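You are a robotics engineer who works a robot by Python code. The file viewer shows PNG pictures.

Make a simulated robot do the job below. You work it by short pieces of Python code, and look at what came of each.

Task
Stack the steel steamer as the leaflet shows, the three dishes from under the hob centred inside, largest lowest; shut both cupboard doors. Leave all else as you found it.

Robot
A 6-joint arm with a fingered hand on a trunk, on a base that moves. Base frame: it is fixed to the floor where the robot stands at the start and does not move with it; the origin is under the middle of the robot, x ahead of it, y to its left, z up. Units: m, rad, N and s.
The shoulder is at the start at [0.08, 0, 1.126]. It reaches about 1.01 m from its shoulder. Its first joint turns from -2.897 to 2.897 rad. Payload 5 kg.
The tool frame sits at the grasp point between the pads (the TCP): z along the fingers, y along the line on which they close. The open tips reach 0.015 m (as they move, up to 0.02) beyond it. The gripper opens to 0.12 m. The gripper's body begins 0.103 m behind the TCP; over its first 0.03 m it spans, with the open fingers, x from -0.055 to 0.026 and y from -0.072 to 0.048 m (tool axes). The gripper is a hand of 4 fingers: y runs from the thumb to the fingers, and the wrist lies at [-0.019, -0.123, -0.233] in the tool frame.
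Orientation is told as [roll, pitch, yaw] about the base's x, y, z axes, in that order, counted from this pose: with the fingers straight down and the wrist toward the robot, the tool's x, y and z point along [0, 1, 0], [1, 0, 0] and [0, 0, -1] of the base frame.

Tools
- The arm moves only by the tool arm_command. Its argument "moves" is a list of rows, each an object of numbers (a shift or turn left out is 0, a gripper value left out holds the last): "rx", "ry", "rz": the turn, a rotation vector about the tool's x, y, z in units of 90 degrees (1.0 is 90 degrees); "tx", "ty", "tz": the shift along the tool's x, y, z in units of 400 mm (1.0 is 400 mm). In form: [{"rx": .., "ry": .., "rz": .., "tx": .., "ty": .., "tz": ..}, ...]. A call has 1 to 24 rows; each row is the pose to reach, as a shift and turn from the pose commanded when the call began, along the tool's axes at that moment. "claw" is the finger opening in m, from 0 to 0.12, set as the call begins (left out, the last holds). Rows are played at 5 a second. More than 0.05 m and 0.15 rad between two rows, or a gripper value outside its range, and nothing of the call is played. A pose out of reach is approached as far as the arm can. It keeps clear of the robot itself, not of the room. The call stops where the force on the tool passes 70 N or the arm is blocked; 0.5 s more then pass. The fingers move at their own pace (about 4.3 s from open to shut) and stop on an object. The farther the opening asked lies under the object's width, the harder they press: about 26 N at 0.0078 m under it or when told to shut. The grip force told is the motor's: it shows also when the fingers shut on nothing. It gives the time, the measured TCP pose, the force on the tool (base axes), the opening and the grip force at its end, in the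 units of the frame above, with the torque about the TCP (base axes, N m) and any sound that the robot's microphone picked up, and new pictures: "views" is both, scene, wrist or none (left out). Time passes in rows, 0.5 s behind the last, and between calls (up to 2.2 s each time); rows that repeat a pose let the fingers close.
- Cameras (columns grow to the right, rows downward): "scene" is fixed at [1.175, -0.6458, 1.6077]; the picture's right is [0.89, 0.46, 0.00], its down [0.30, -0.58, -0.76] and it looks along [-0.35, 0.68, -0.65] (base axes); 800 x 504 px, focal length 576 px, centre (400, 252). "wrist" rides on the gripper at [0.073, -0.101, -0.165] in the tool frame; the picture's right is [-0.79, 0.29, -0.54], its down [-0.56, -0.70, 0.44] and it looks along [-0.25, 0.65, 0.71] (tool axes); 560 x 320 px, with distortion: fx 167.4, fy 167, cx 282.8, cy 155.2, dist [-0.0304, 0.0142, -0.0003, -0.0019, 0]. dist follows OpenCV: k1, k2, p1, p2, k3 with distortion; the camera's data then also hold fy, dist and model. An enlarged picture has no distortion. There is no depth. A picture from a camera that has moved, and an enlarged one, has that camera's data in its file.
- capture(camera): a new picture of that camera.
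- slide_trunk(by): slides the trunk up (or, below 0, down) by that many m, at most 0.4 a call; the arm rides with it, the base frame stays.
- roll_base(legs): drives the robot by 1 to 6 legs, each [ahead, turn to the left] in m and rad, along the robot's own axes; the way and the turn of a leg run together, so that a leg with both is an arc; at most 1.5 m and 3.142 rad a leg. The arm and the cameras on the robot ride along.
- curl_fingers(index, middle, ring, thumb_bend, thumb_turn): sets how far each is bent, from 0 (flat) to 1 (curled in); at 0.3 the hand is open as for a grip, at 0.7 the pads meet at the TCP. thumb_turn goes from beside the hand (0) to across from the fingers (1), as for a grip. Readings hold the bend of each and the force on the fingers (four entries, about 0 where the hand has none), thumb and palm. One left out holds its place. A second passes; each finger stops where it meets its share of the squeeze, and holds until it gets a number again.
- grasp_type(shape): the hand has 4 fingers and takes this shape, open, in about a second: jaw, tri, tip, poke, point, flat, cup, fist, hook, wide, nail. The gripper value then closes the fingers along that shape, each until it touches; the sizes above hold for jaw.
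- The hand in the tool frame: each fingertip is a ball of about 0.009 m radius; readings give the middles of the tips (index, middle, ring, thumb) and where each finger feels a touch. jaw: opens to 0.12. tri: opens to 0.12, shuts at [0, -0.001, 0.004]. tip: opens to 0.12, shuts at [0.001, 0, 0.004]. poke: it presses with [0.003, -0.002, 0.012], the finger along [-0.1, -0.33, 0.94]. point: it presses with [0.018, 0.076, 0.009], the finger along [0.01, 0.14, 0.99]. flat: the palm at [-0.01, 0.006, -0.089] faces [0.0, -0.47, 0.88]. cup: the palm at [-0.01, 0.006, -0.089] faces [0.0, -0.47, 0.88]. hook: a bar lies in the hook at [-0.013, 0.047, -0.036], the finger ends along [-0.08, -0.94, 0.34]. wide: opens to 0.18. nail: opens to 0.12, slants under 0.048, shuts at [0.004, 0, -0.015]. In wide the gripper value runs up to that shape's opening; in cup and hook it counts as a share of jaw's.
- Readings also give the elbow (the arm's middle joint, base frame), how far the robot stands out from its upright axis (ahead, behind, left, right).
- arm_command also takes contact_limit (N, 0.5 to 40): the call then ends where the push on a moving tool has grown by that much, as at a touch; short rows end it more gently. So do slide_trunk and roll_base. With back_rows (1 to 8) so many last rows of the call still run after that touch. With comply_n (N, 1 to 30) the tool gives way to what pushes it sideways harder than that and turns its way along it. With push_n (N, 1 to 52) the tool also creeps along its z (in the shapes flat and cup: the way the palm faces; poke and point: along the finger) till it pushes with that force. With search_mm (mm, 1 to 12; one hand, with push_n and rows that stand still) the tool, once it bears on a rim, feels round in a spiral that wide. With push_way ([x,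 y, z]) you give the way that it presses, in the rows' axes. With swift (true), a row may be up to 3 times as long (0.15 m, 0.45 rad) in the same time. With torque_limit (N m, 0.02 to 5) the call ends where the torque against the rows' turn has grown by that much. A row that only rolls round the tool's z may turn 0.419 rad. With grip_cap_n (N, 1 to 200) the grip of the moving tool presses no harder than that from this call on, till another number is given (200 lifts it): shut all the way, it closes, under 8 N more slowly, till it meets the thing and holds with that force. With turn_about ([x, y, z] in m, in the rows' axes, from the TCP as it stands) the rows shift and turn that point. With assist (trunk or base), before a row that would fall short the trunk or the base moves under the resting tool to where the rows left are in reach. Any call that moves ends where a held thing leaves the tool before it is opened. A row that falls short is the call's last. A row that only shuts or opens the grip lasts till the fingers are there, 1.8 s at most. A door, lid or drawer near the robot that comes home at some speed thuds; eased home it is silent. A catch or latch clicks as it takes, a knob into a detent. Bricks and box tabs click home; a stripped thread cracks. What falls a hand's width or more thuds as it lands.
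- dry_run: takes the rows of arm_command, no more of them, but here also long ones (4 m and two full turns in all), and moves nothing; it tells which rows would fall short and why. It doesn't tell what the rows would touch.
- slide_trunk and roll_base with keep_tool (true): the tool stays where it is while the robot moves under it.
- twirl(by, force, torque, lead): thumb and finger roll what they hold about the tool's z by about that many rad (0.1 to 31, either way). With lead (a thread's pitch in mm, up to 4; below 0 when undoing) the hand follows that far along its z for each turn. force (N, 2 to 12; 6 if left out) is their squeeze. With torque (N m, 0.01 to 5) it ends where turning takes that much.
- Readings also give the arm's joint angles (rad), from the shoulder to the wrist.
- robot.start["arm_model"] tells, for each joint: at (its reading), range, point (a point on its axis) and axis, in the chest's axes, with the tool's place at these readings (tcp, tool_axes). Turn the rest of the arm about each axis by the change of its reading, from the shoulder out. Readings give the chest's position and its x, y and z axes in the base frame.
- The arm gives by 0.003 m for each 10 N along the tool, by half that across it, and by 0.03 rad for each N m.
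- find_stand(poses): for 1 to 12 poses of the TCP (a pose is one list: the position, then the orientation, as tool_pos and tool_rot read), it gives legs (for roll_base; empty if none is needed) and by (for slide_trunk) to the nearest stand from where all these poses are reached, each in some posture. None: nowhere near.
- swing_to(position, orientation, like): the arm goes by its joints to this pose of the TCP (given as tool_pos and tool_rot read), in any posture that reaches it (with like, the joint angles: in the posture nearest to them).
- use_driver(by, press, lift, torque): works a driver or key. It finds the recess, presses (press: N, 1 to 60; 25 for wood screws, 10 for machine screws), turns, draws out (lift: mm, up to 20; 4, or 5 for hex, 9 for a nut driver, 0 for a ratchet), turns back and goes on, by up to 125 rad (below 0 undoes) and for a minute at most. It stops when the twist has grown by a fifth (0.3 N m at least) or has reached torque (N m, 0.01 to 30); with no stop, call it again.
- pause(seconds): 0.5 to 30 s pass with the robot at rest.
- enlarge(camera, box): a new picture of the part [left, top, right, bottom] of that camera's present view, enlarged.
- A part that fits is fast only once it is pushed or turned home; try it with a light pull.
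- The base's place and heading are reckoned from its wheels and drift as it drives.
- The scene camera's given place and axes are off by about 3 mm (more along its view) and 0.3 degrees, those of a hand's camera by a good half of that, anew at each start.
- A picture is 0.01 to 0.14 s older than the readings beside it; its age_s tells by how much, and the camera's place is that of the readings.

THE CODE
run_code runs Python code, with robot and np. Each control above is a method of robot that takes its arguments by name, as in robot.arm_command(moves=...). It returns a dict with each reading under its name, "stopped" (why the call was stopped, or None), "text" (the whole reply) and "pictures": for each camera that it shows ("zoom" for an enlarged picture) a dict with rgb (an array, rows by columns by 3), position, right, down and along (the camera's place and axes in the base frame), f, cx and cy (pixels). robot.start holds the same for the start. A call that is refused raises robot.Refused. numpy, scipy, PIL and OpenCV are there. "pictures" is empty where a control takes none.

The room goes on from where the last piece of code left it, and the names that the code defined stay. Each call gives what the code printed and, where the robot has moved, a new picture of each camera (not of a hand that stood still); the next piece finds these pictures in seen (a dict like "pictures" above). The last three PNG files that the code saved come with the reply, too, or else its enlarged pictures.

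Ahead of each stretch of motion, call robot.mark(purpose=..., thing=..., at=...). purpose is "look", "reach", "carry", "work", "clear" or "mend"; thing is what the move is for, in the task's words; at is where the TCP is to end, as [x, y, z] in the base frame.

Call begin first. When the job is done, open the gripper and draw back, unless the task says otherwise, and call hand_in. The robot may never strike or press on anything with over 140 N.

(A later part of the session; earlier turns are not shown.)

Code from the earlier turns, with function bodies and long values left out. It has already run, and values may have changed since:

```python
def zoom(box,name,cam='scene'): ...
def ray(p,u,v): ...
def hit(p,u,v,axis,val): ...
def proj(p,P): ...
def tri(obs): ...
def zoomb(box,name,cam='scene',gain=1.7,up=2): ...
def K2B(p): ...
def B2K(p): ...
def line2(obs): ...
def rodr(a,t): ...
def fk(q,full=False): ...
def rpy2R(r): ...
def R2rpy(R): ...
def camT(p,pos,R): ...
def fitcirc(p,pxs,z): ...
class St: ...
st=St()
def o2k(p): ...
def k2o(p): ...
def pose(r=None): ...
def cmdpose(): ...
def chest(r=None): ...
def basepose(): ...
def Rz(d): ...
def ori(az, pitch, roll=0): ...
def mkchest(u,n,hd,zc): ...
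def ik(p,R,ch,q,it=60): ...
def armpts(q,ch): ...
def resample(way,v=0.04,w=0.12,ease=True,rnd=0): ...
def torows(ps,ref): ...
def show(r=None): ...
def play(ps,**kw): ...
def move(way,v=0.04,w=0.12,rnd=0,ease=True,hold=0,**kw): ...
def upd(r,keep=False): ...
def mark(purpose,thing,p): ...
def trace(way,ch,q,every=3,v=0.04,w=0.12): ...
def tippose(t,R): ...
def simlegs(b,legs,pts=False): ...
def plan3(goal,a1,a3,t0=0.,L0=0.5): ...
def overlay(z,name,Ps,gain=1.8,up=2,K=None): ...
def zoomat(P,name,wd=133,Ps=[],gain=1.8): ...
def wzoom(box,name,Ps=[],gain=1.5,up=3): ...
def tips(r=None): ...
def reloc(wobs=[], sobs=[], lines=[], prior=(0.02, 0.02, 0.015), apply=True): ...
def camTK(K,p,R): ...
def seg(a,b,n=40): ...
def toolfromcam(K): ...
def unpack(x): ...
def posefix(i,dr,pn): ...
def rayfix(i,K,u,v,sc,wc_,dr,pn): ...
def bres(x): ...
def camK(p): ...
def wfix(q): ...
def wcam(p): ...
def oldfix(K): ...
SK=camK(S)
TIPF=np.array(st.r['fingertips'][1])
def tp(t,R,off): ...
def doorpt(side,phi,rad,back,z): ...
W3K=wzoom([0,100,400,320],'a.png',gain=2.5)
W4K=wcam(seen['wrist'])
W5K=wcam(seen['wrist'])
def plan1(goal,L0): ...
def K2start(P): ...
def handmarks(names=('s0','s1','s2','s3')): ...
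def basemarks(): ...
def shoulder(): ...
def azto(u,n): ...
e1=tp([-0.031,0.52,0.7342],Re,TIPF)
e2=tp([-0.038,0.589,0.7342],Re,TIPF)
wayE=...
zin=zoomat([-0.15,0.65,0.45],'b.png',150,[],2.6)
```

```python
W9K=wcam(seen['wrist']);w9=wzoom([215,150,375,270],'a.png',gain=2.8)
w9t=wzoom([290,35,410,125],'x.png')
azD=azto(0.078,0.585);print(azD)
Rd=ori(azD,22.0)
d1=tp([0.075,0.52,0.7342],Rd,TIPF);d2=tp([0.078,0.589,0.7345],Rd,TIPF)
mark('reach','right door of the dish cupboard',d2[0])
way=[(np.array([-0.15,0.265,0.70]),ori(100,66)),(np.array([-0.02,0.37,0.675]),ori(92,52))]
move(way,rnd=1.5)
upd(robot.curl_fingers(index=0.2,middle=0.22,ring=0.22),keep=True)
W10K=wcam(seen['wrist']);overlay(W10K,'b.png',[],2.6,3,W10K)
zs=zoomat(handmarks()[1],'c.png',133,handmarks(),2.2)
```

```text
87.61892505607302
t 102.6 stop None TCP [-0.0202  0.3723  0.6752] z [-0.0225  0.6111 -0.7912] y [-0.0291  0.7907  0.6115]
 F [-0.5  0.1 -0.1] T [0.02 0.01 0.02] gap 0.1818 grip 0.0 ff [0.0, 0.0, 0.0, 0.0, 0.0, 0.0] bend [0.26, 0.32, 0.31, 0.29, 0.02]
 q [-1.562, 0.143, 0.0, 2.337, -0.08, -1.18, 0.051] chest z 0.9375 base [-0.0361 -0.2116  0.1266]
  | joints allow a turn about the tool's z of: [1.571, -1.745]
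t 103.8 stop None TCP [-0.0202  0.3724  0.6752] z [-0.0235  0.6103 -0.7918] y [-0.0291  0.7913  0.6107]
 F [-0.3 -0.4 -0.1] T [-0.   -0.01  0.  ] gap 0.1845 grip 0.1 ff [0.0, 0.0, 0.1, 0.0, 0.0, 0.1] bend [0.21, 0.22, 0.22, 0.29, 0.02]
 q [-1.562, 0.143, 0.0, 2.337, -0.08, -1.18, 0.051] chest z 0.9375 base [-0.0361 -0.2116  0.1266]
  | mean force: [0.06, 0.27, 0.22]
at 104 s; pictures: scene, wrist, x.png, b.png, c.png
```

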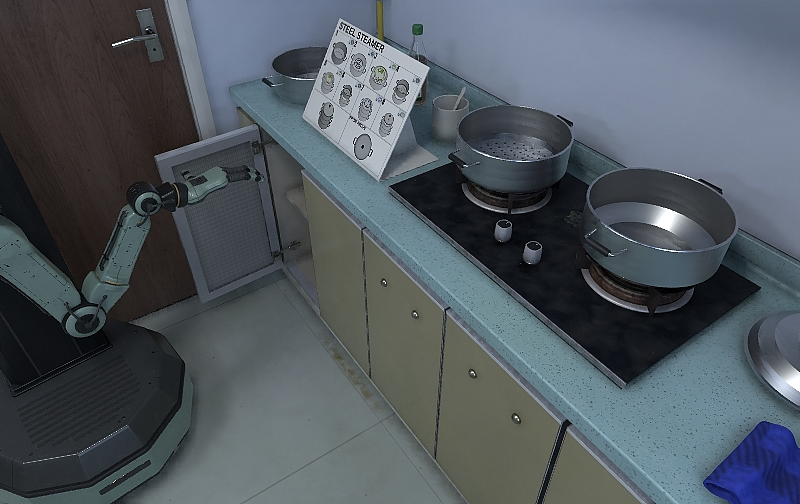

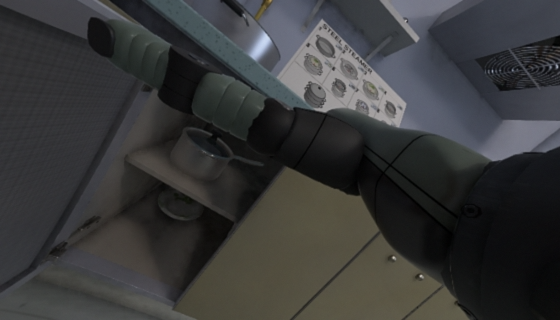

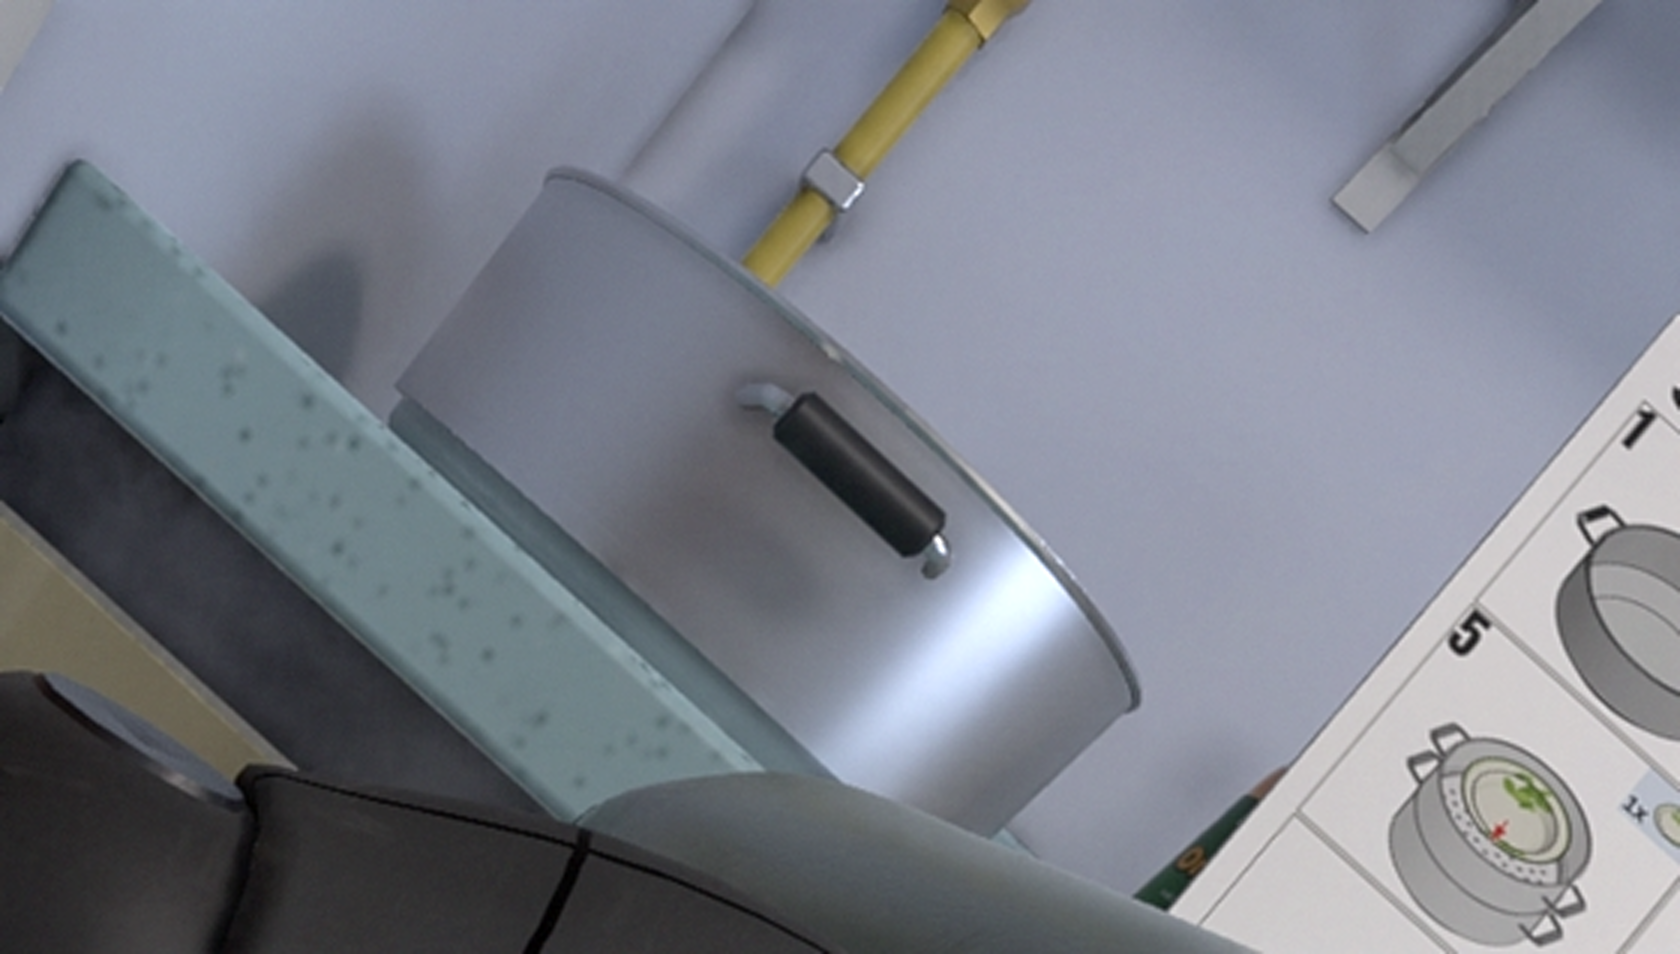

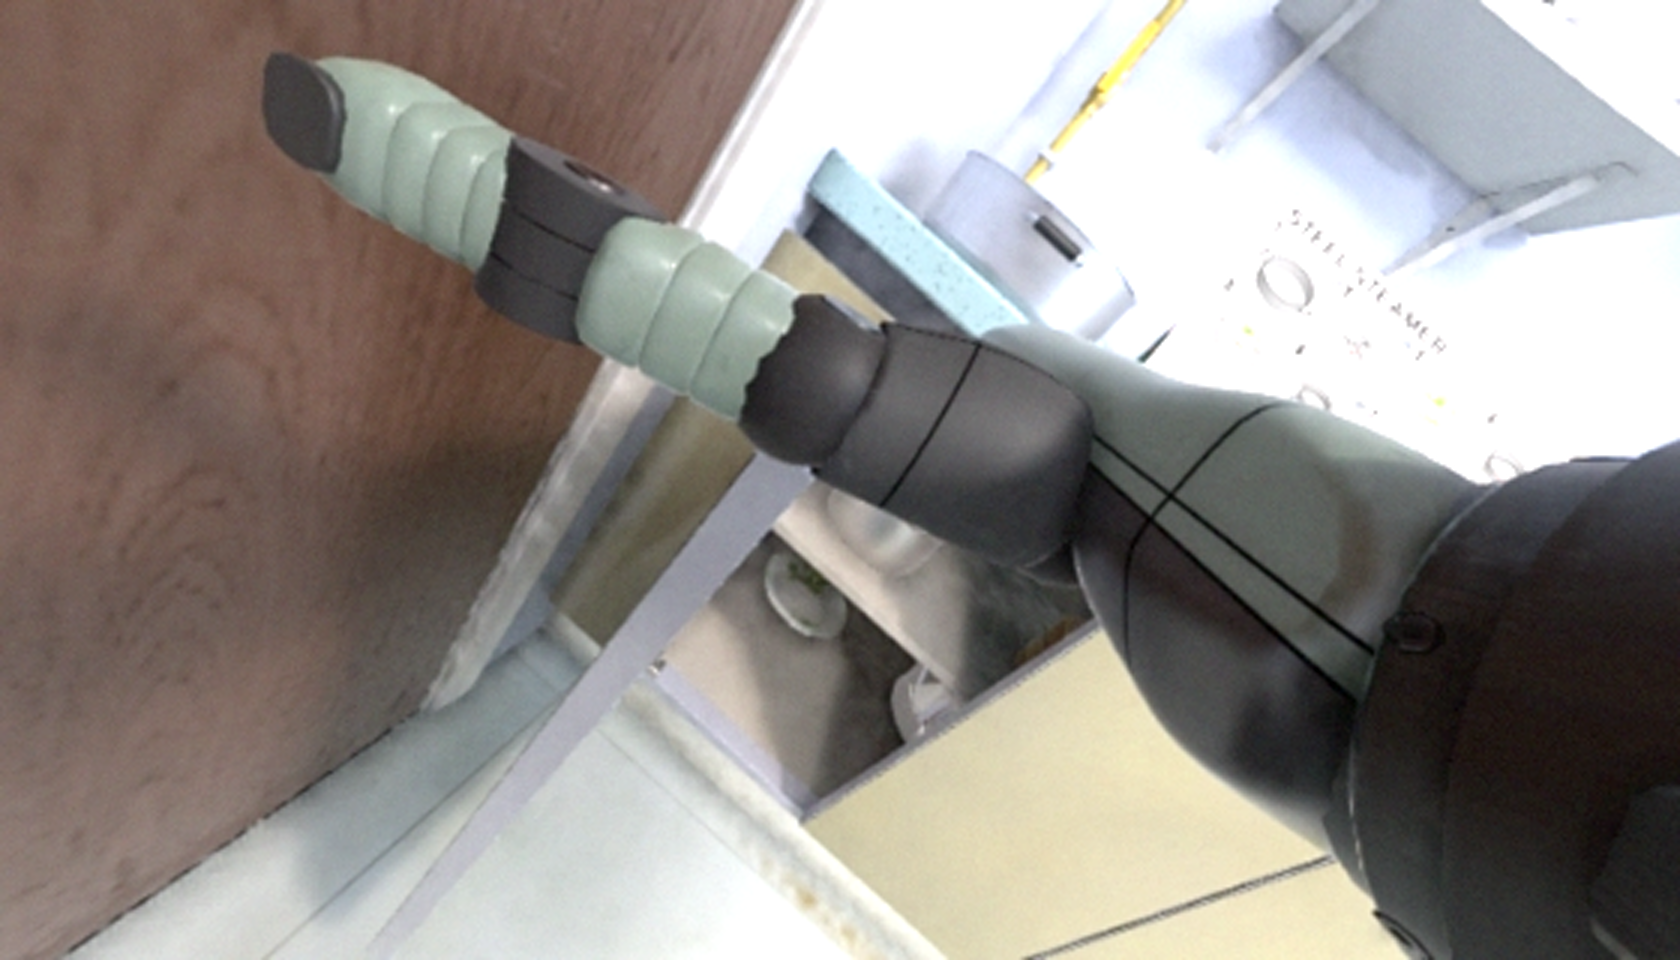

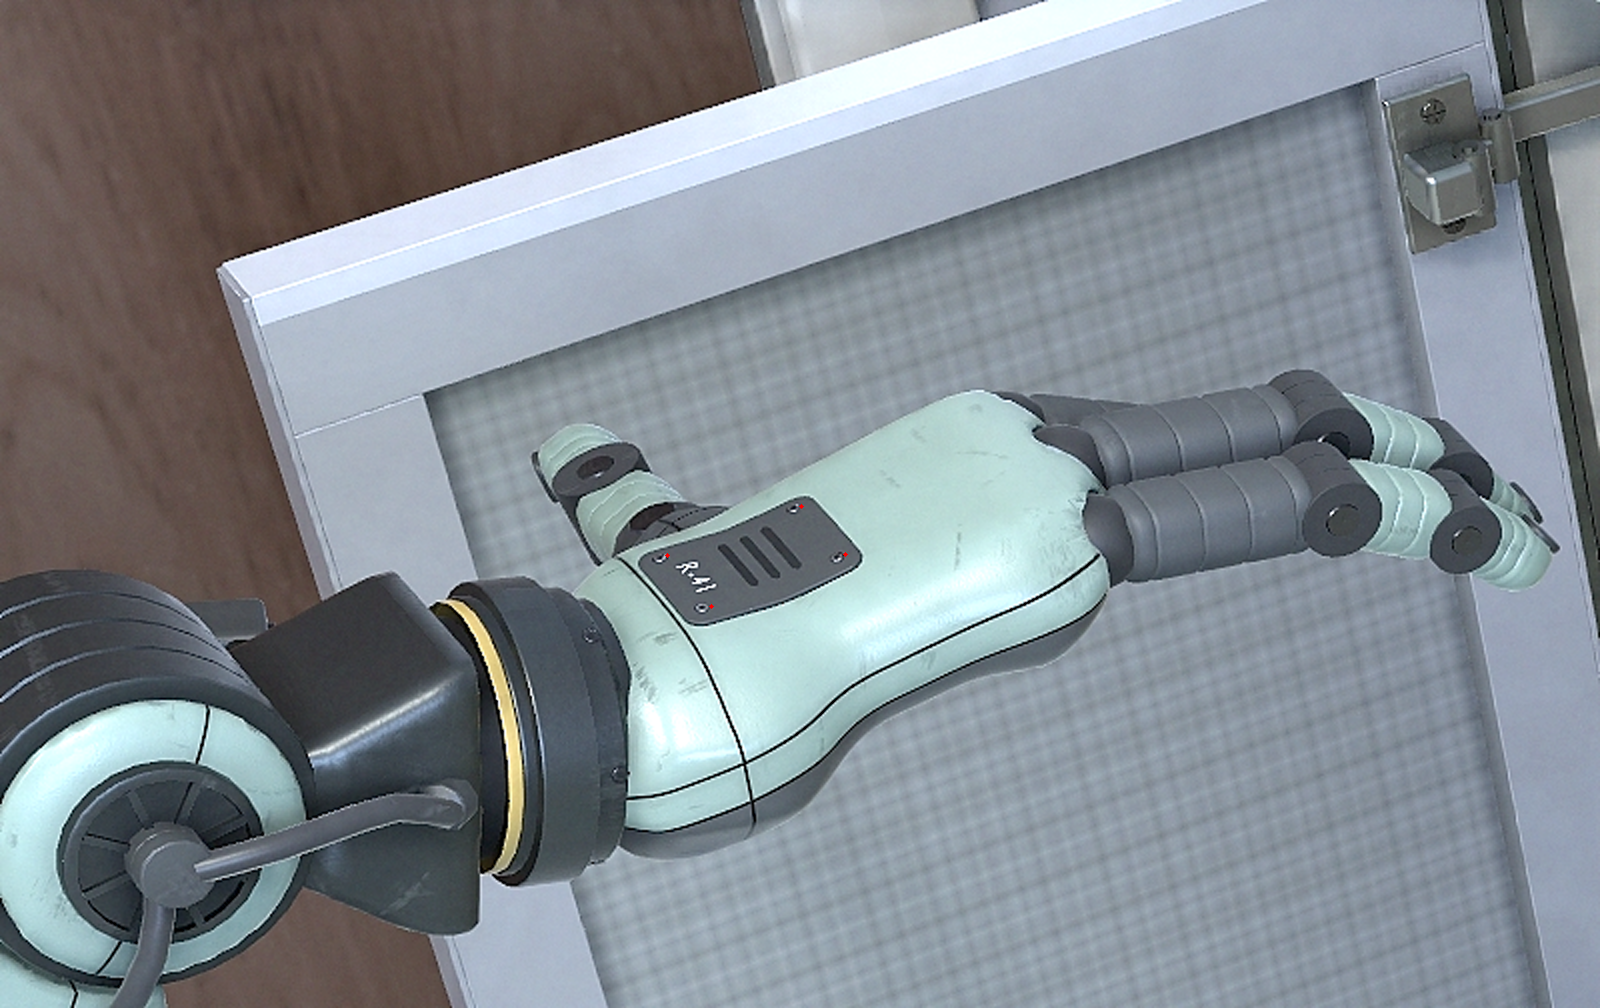

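```python
def wcap(): return wcam(robot.capture(camera='wrist')['pictures']['wrist'])
fx=reloc([],[(zs,u/2,v/2,P) for (u,v),P in zip([(660,557),(793,509),(838,557),(702,608)],handmarks())],prior=(0.003,0.003,0.003))
w9=fx(w9);w9t=fx(w9t)
W10K=wcap()
overlay(w9,'a.png',[],3.0,3,w9)
w10a=wzoom([100,110,290,230],'b.png',gain=2.8)
w10b=wzoom([135,175,230,230],'c.png',gain=3.0)
```

```text
reloc [ 0.     -0.0016 -0.0001] sd [0.0013 0.0008 0.003 ] res [-0.1 -0.1  0.1  0.1  0.1 -0.1  0.   0.1  0.   0.1 -0.1 -0.2  0.  -0.5
 -0. ]
at 104 s; pictures: a.png, b.png, c.png
```

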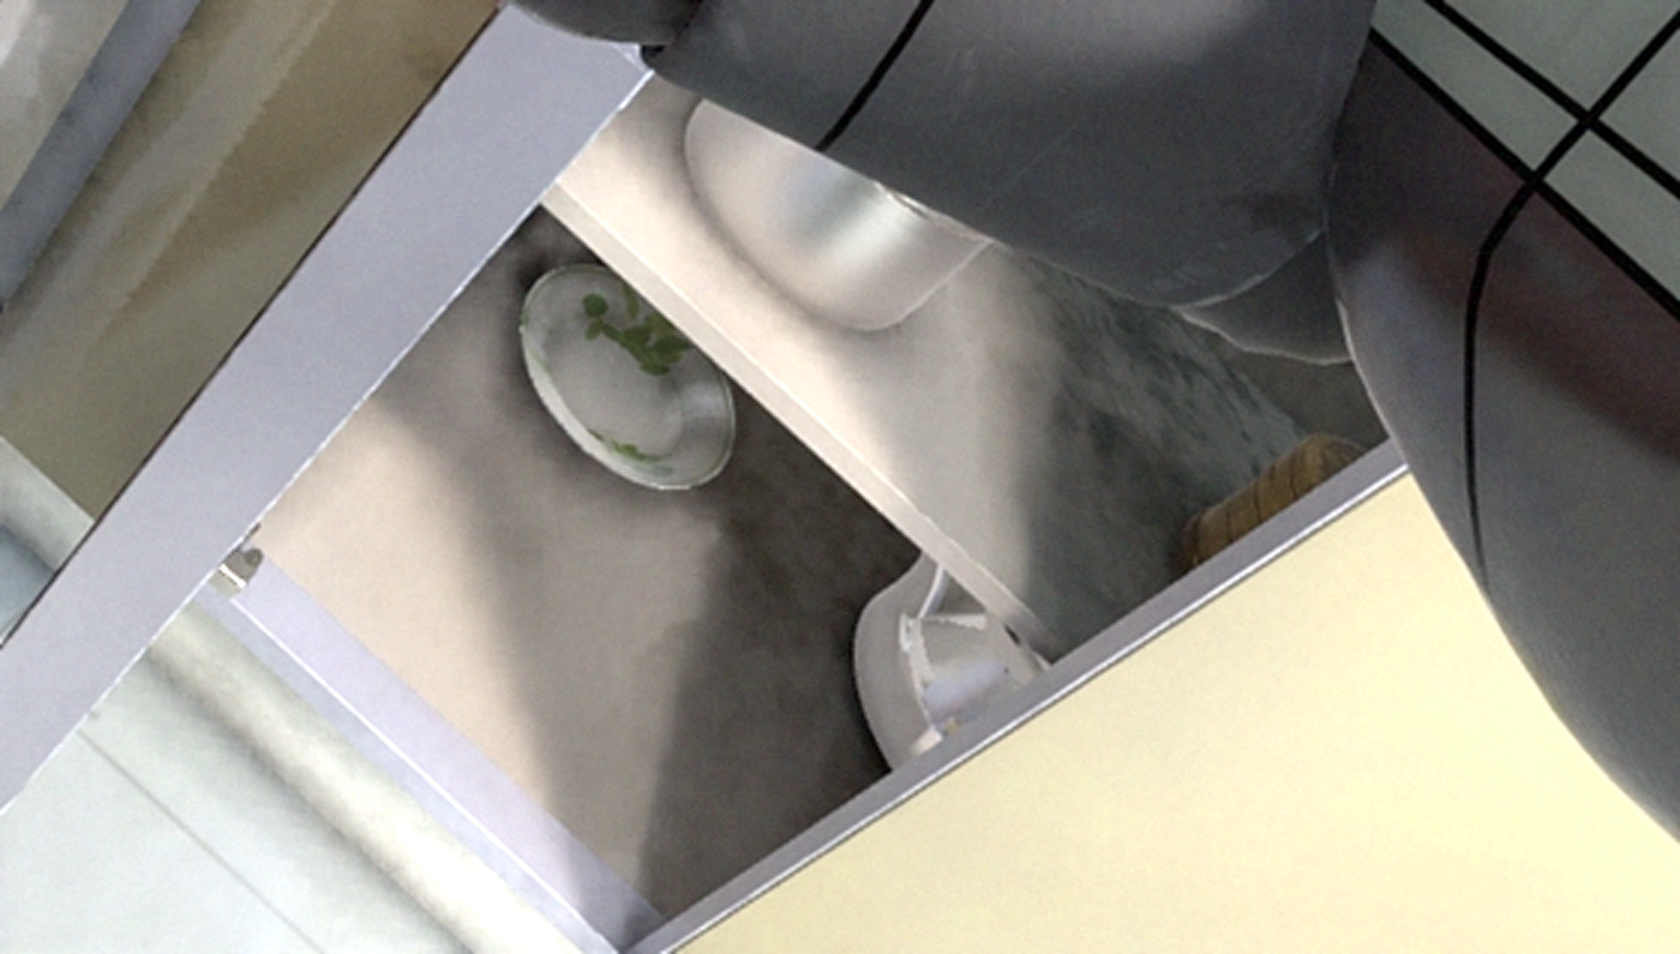

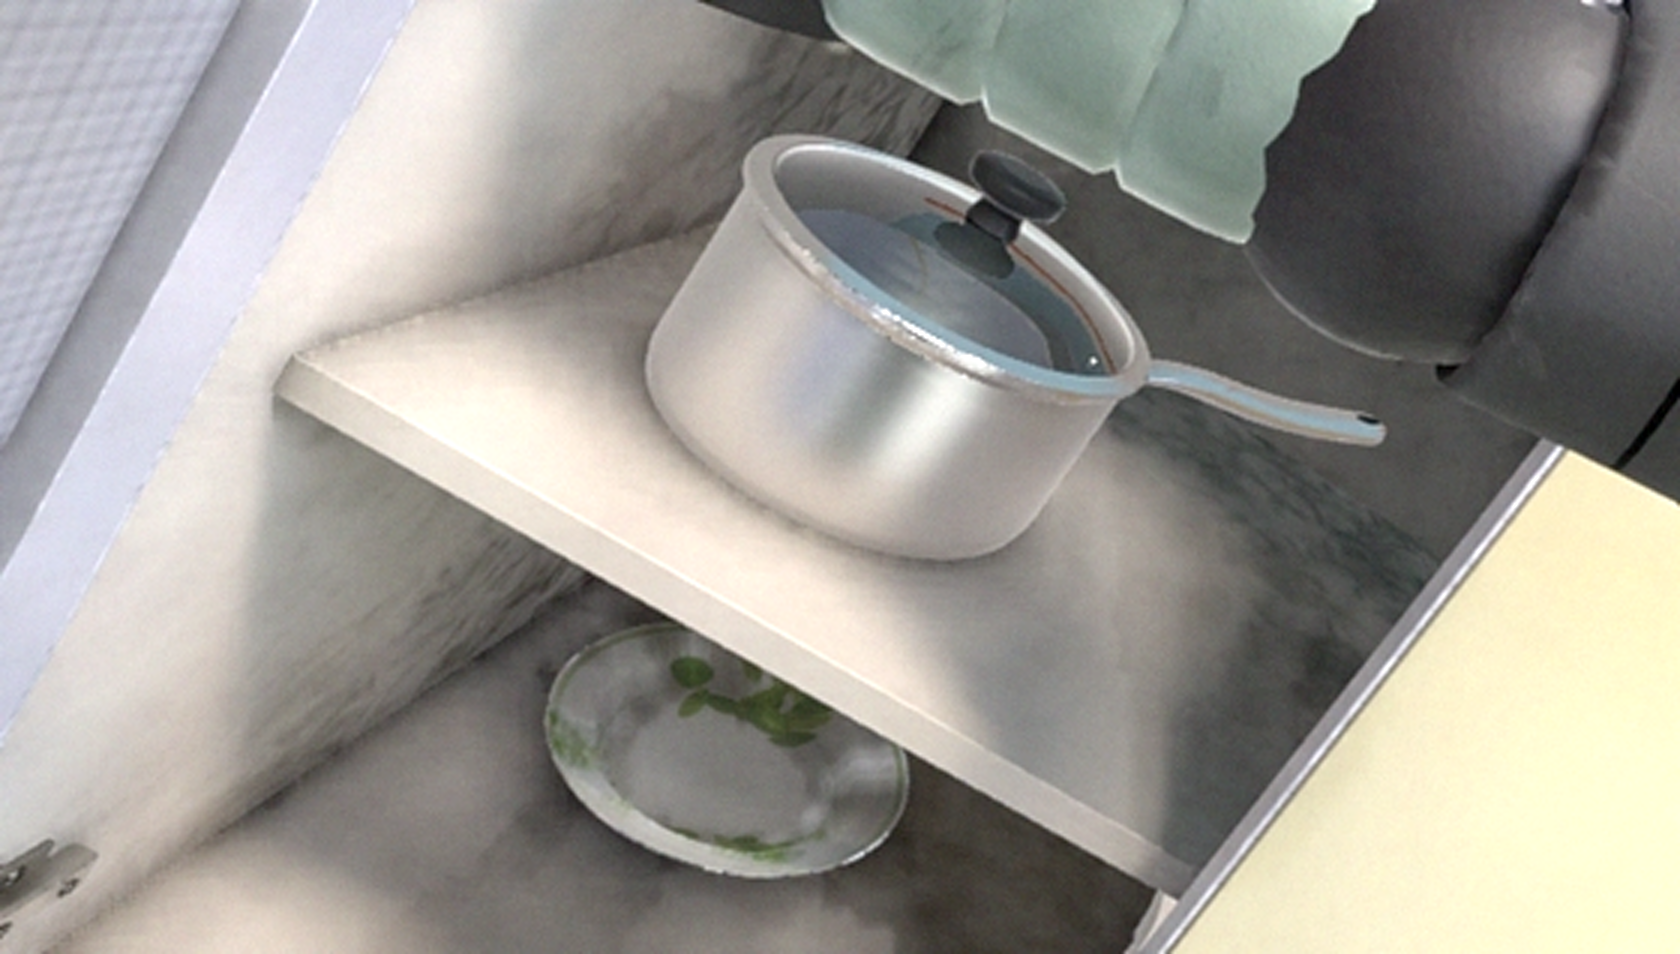

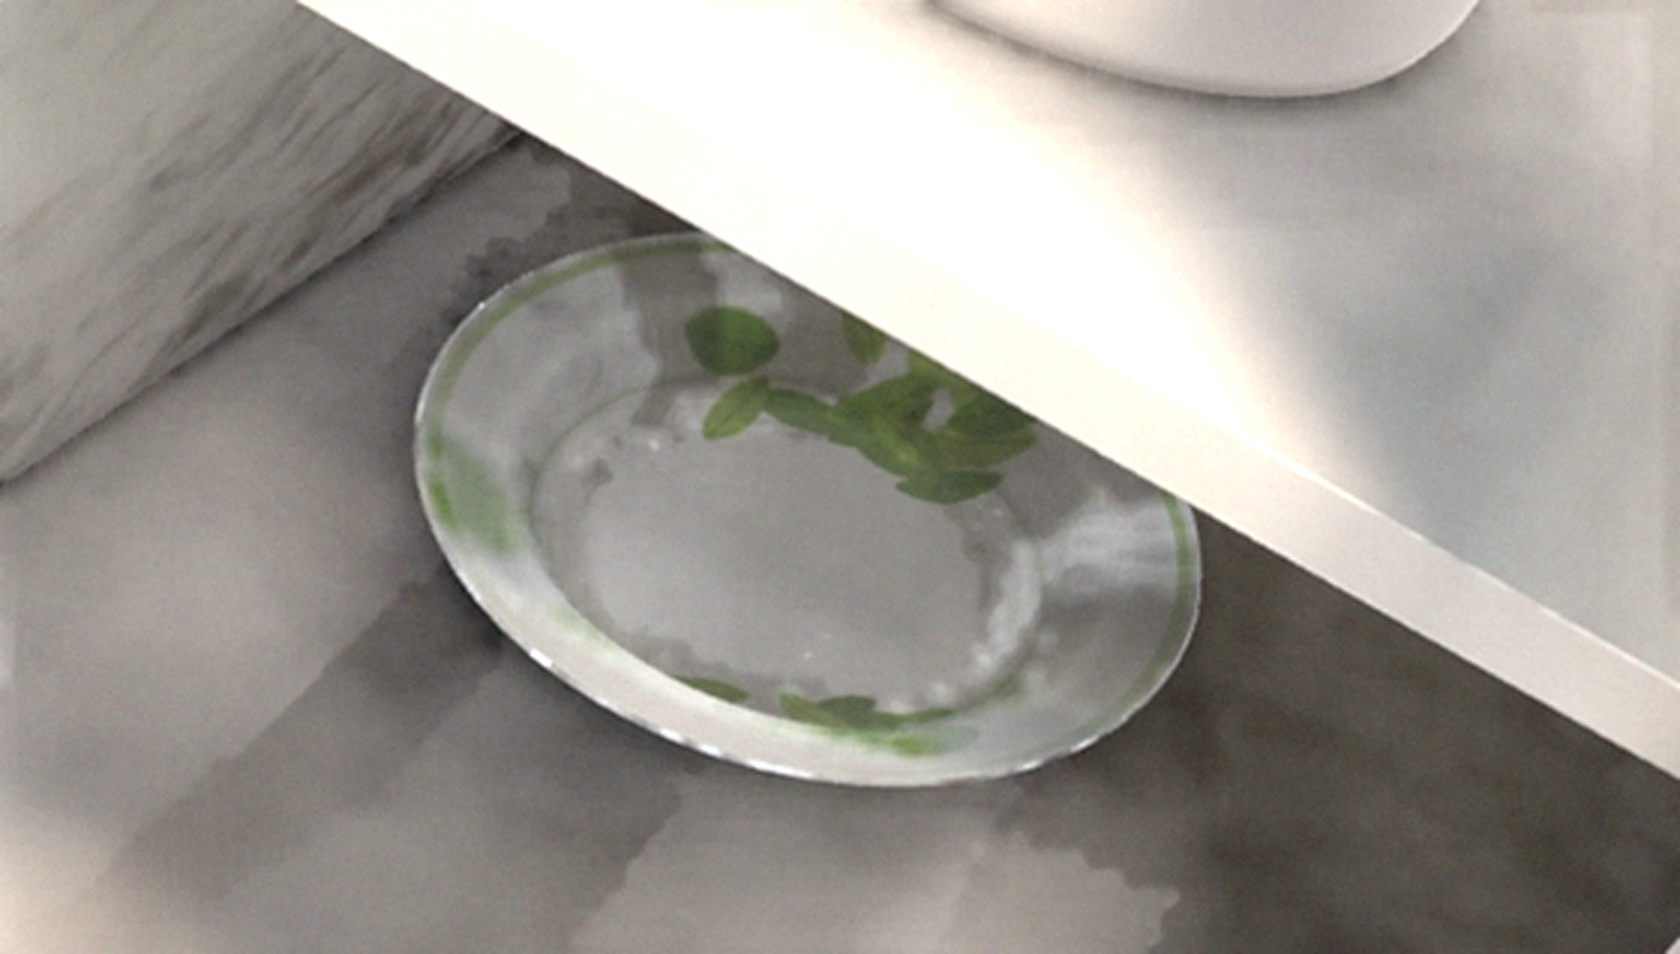

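```python
pl10=[(415,440),(480,305),(600,245),(700,232),(1200,540),(1150,705),(1030,768),(880,786),(700,752),(540,662),(450,560)]
pl9=[(520,325),(535,283),(585,263),(735,420),(720,470),(670,490),(600,462),(545,400)]
for zz in (0.125,0.14,0.155,0.17,0.19): print(zz,fitcirc(w10b,np.array(pl10)/3,zz),fitcirc(w9,np.array(pl9)/3,zz))
print('leaf',tri([(w10b,731/3,340/3),(w9,595/3,304/3)]))
print('shelf corner',tri([(w10a,297/3,355/3),(zin,508/2,347/2)]))
print('pan2',hit(w9,855/3,670/3,2,0.125),hit(w9,888/3,768/3,2,0.125),'bamboo',hit(w9,1180/3,555/3,2,0.44))
print('wok bottom',tri([(W4K,520/3,705/3),(W5K,435/3,445/3),(SK,499,425)]))
print('wok cupboard corners',tri([(W4K,410/3,467/3),(W5K,278/3,235/3)]),hit(W5K,668/3,395/3,2,0.12),hit(W5K,640/3,590/3,2,0.12))
overlay(W3K,'a.png',[],4,3,W3K);overlay(W5K,'b.png',[],4,3,W5K)
```

```text
0.125 (array([-0.1649,  0.9464]), 0.1063, 0.0003) (array([-0.157 ,  0.9497]), 0.1064, 0.0008)
0.14 (array([-0.1629,  0.9279]), 0.1037, 0.0003) (array([-0.1596,  0.9304]), 0.104, 0.0008)
0.155 (array([-0.161 ,  0.9094]), 0.1011, 0.0003) (array([-0.1622,  0.9112]), 0.1017, 0.0007)
0.17 (array([-0.1591,  0.8909]), 0.0986, 0.0003) (array([-0.1647,  0.8919]), 0.0993, 0.0007)
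0.19 (array([-0.1565,  0.8662]), 0.0951, 0.0003) (array([-0.1682,  0.8663]), 0.0961, 0.0007)
leaf (array([-0.215 ,  0.9633,  0.1375]), [0.0006522138082885555, 0.0006522138082885293])
shelf corner (array([-0.3091,  0.6192,  0.4357]), [0.00019614577575293818, 0.00019614577575286863])
pan2 [0.1111 0.8627 0.125 ] [0.157  0.8097 0.125 ] bamboo [0.1183 0.7575 0.44  ]
wok bottom (array([0.7044, 0.7782, 0.1057]), [0.002212632962322317, 0.003453091527907641, 0.0030732575855854285])
wok cupboard corners (array([0.3621, 1.1247, 0.1046]), [0.0027138474169937543, 0.0027138474169934135]) [1.0273 1.143  0.12  ] [1.0353 0.5999 0.12  ]
at 104 s; pictures: a.png, b.png
```

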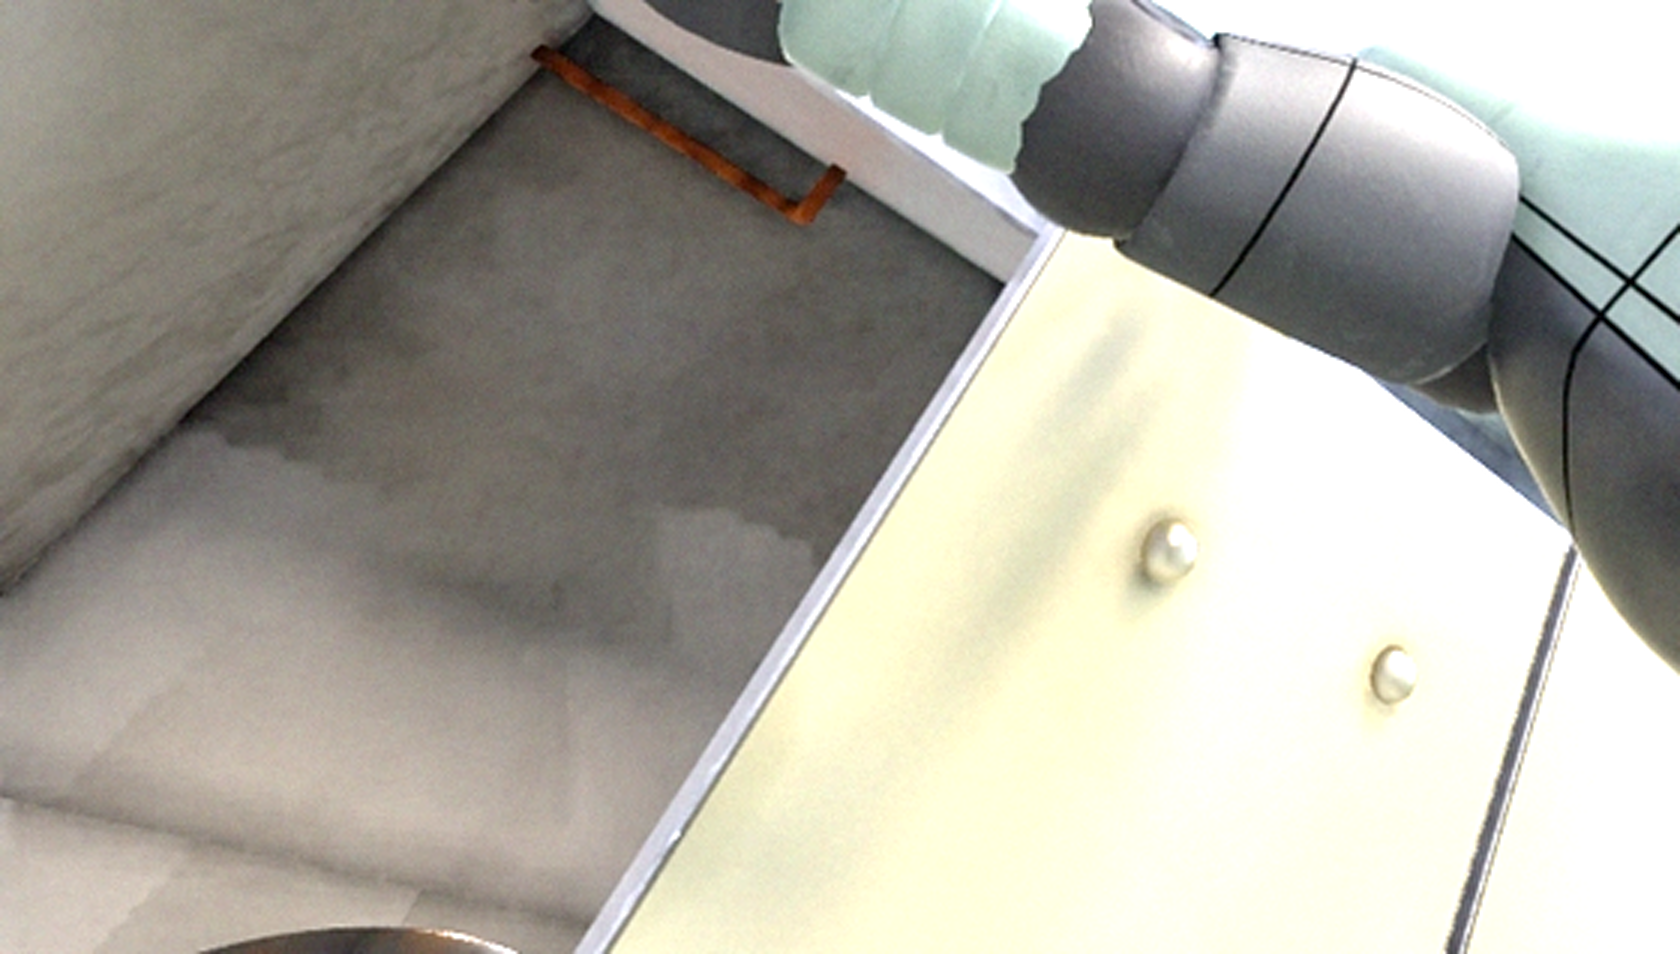

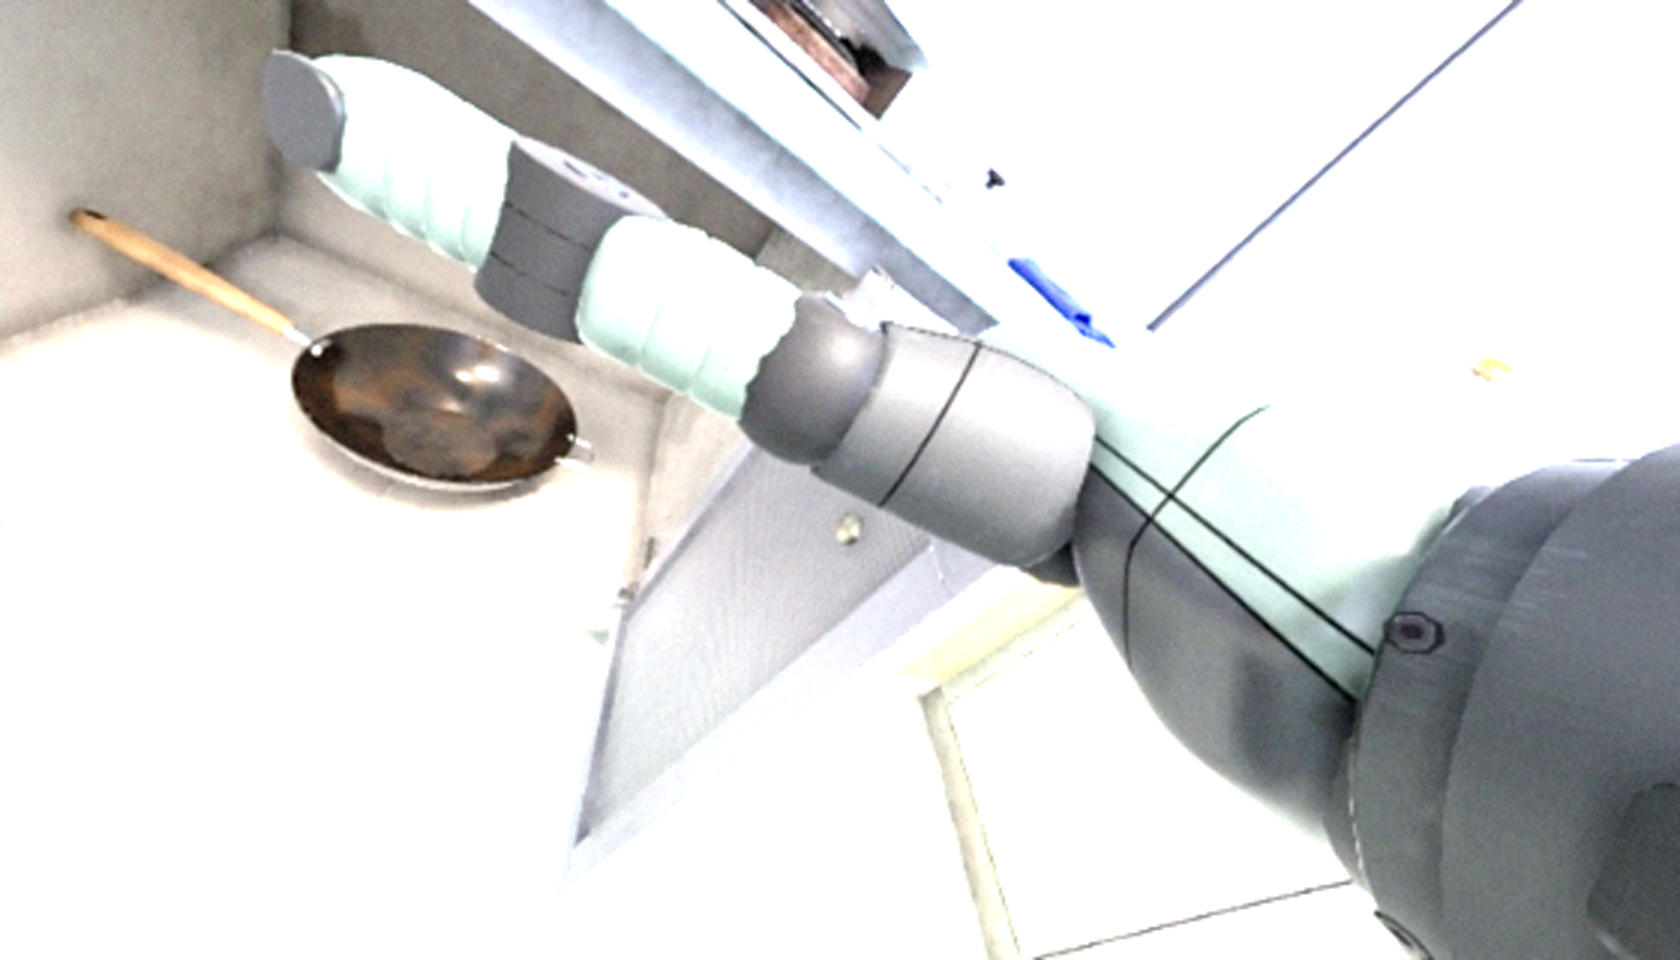

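```python
def szoom(box,name,Ps=[],gain=1.8):
    z=robot.enlarge(camera='scene',box=box)['pictures']['zoom'];overlay(z,name,Ps,gain);return camK(z)
s1=szoom([400,60,620,240],'a.png',gain=2.6)
s2=szoom([590,165,745,265],'b.png',gain=2.0)
w10s=wzoom([300,0,460,90],'c.png',gain=1.8)
```

```text
at 104 s; pictures: a.png, b.png, c.png
```

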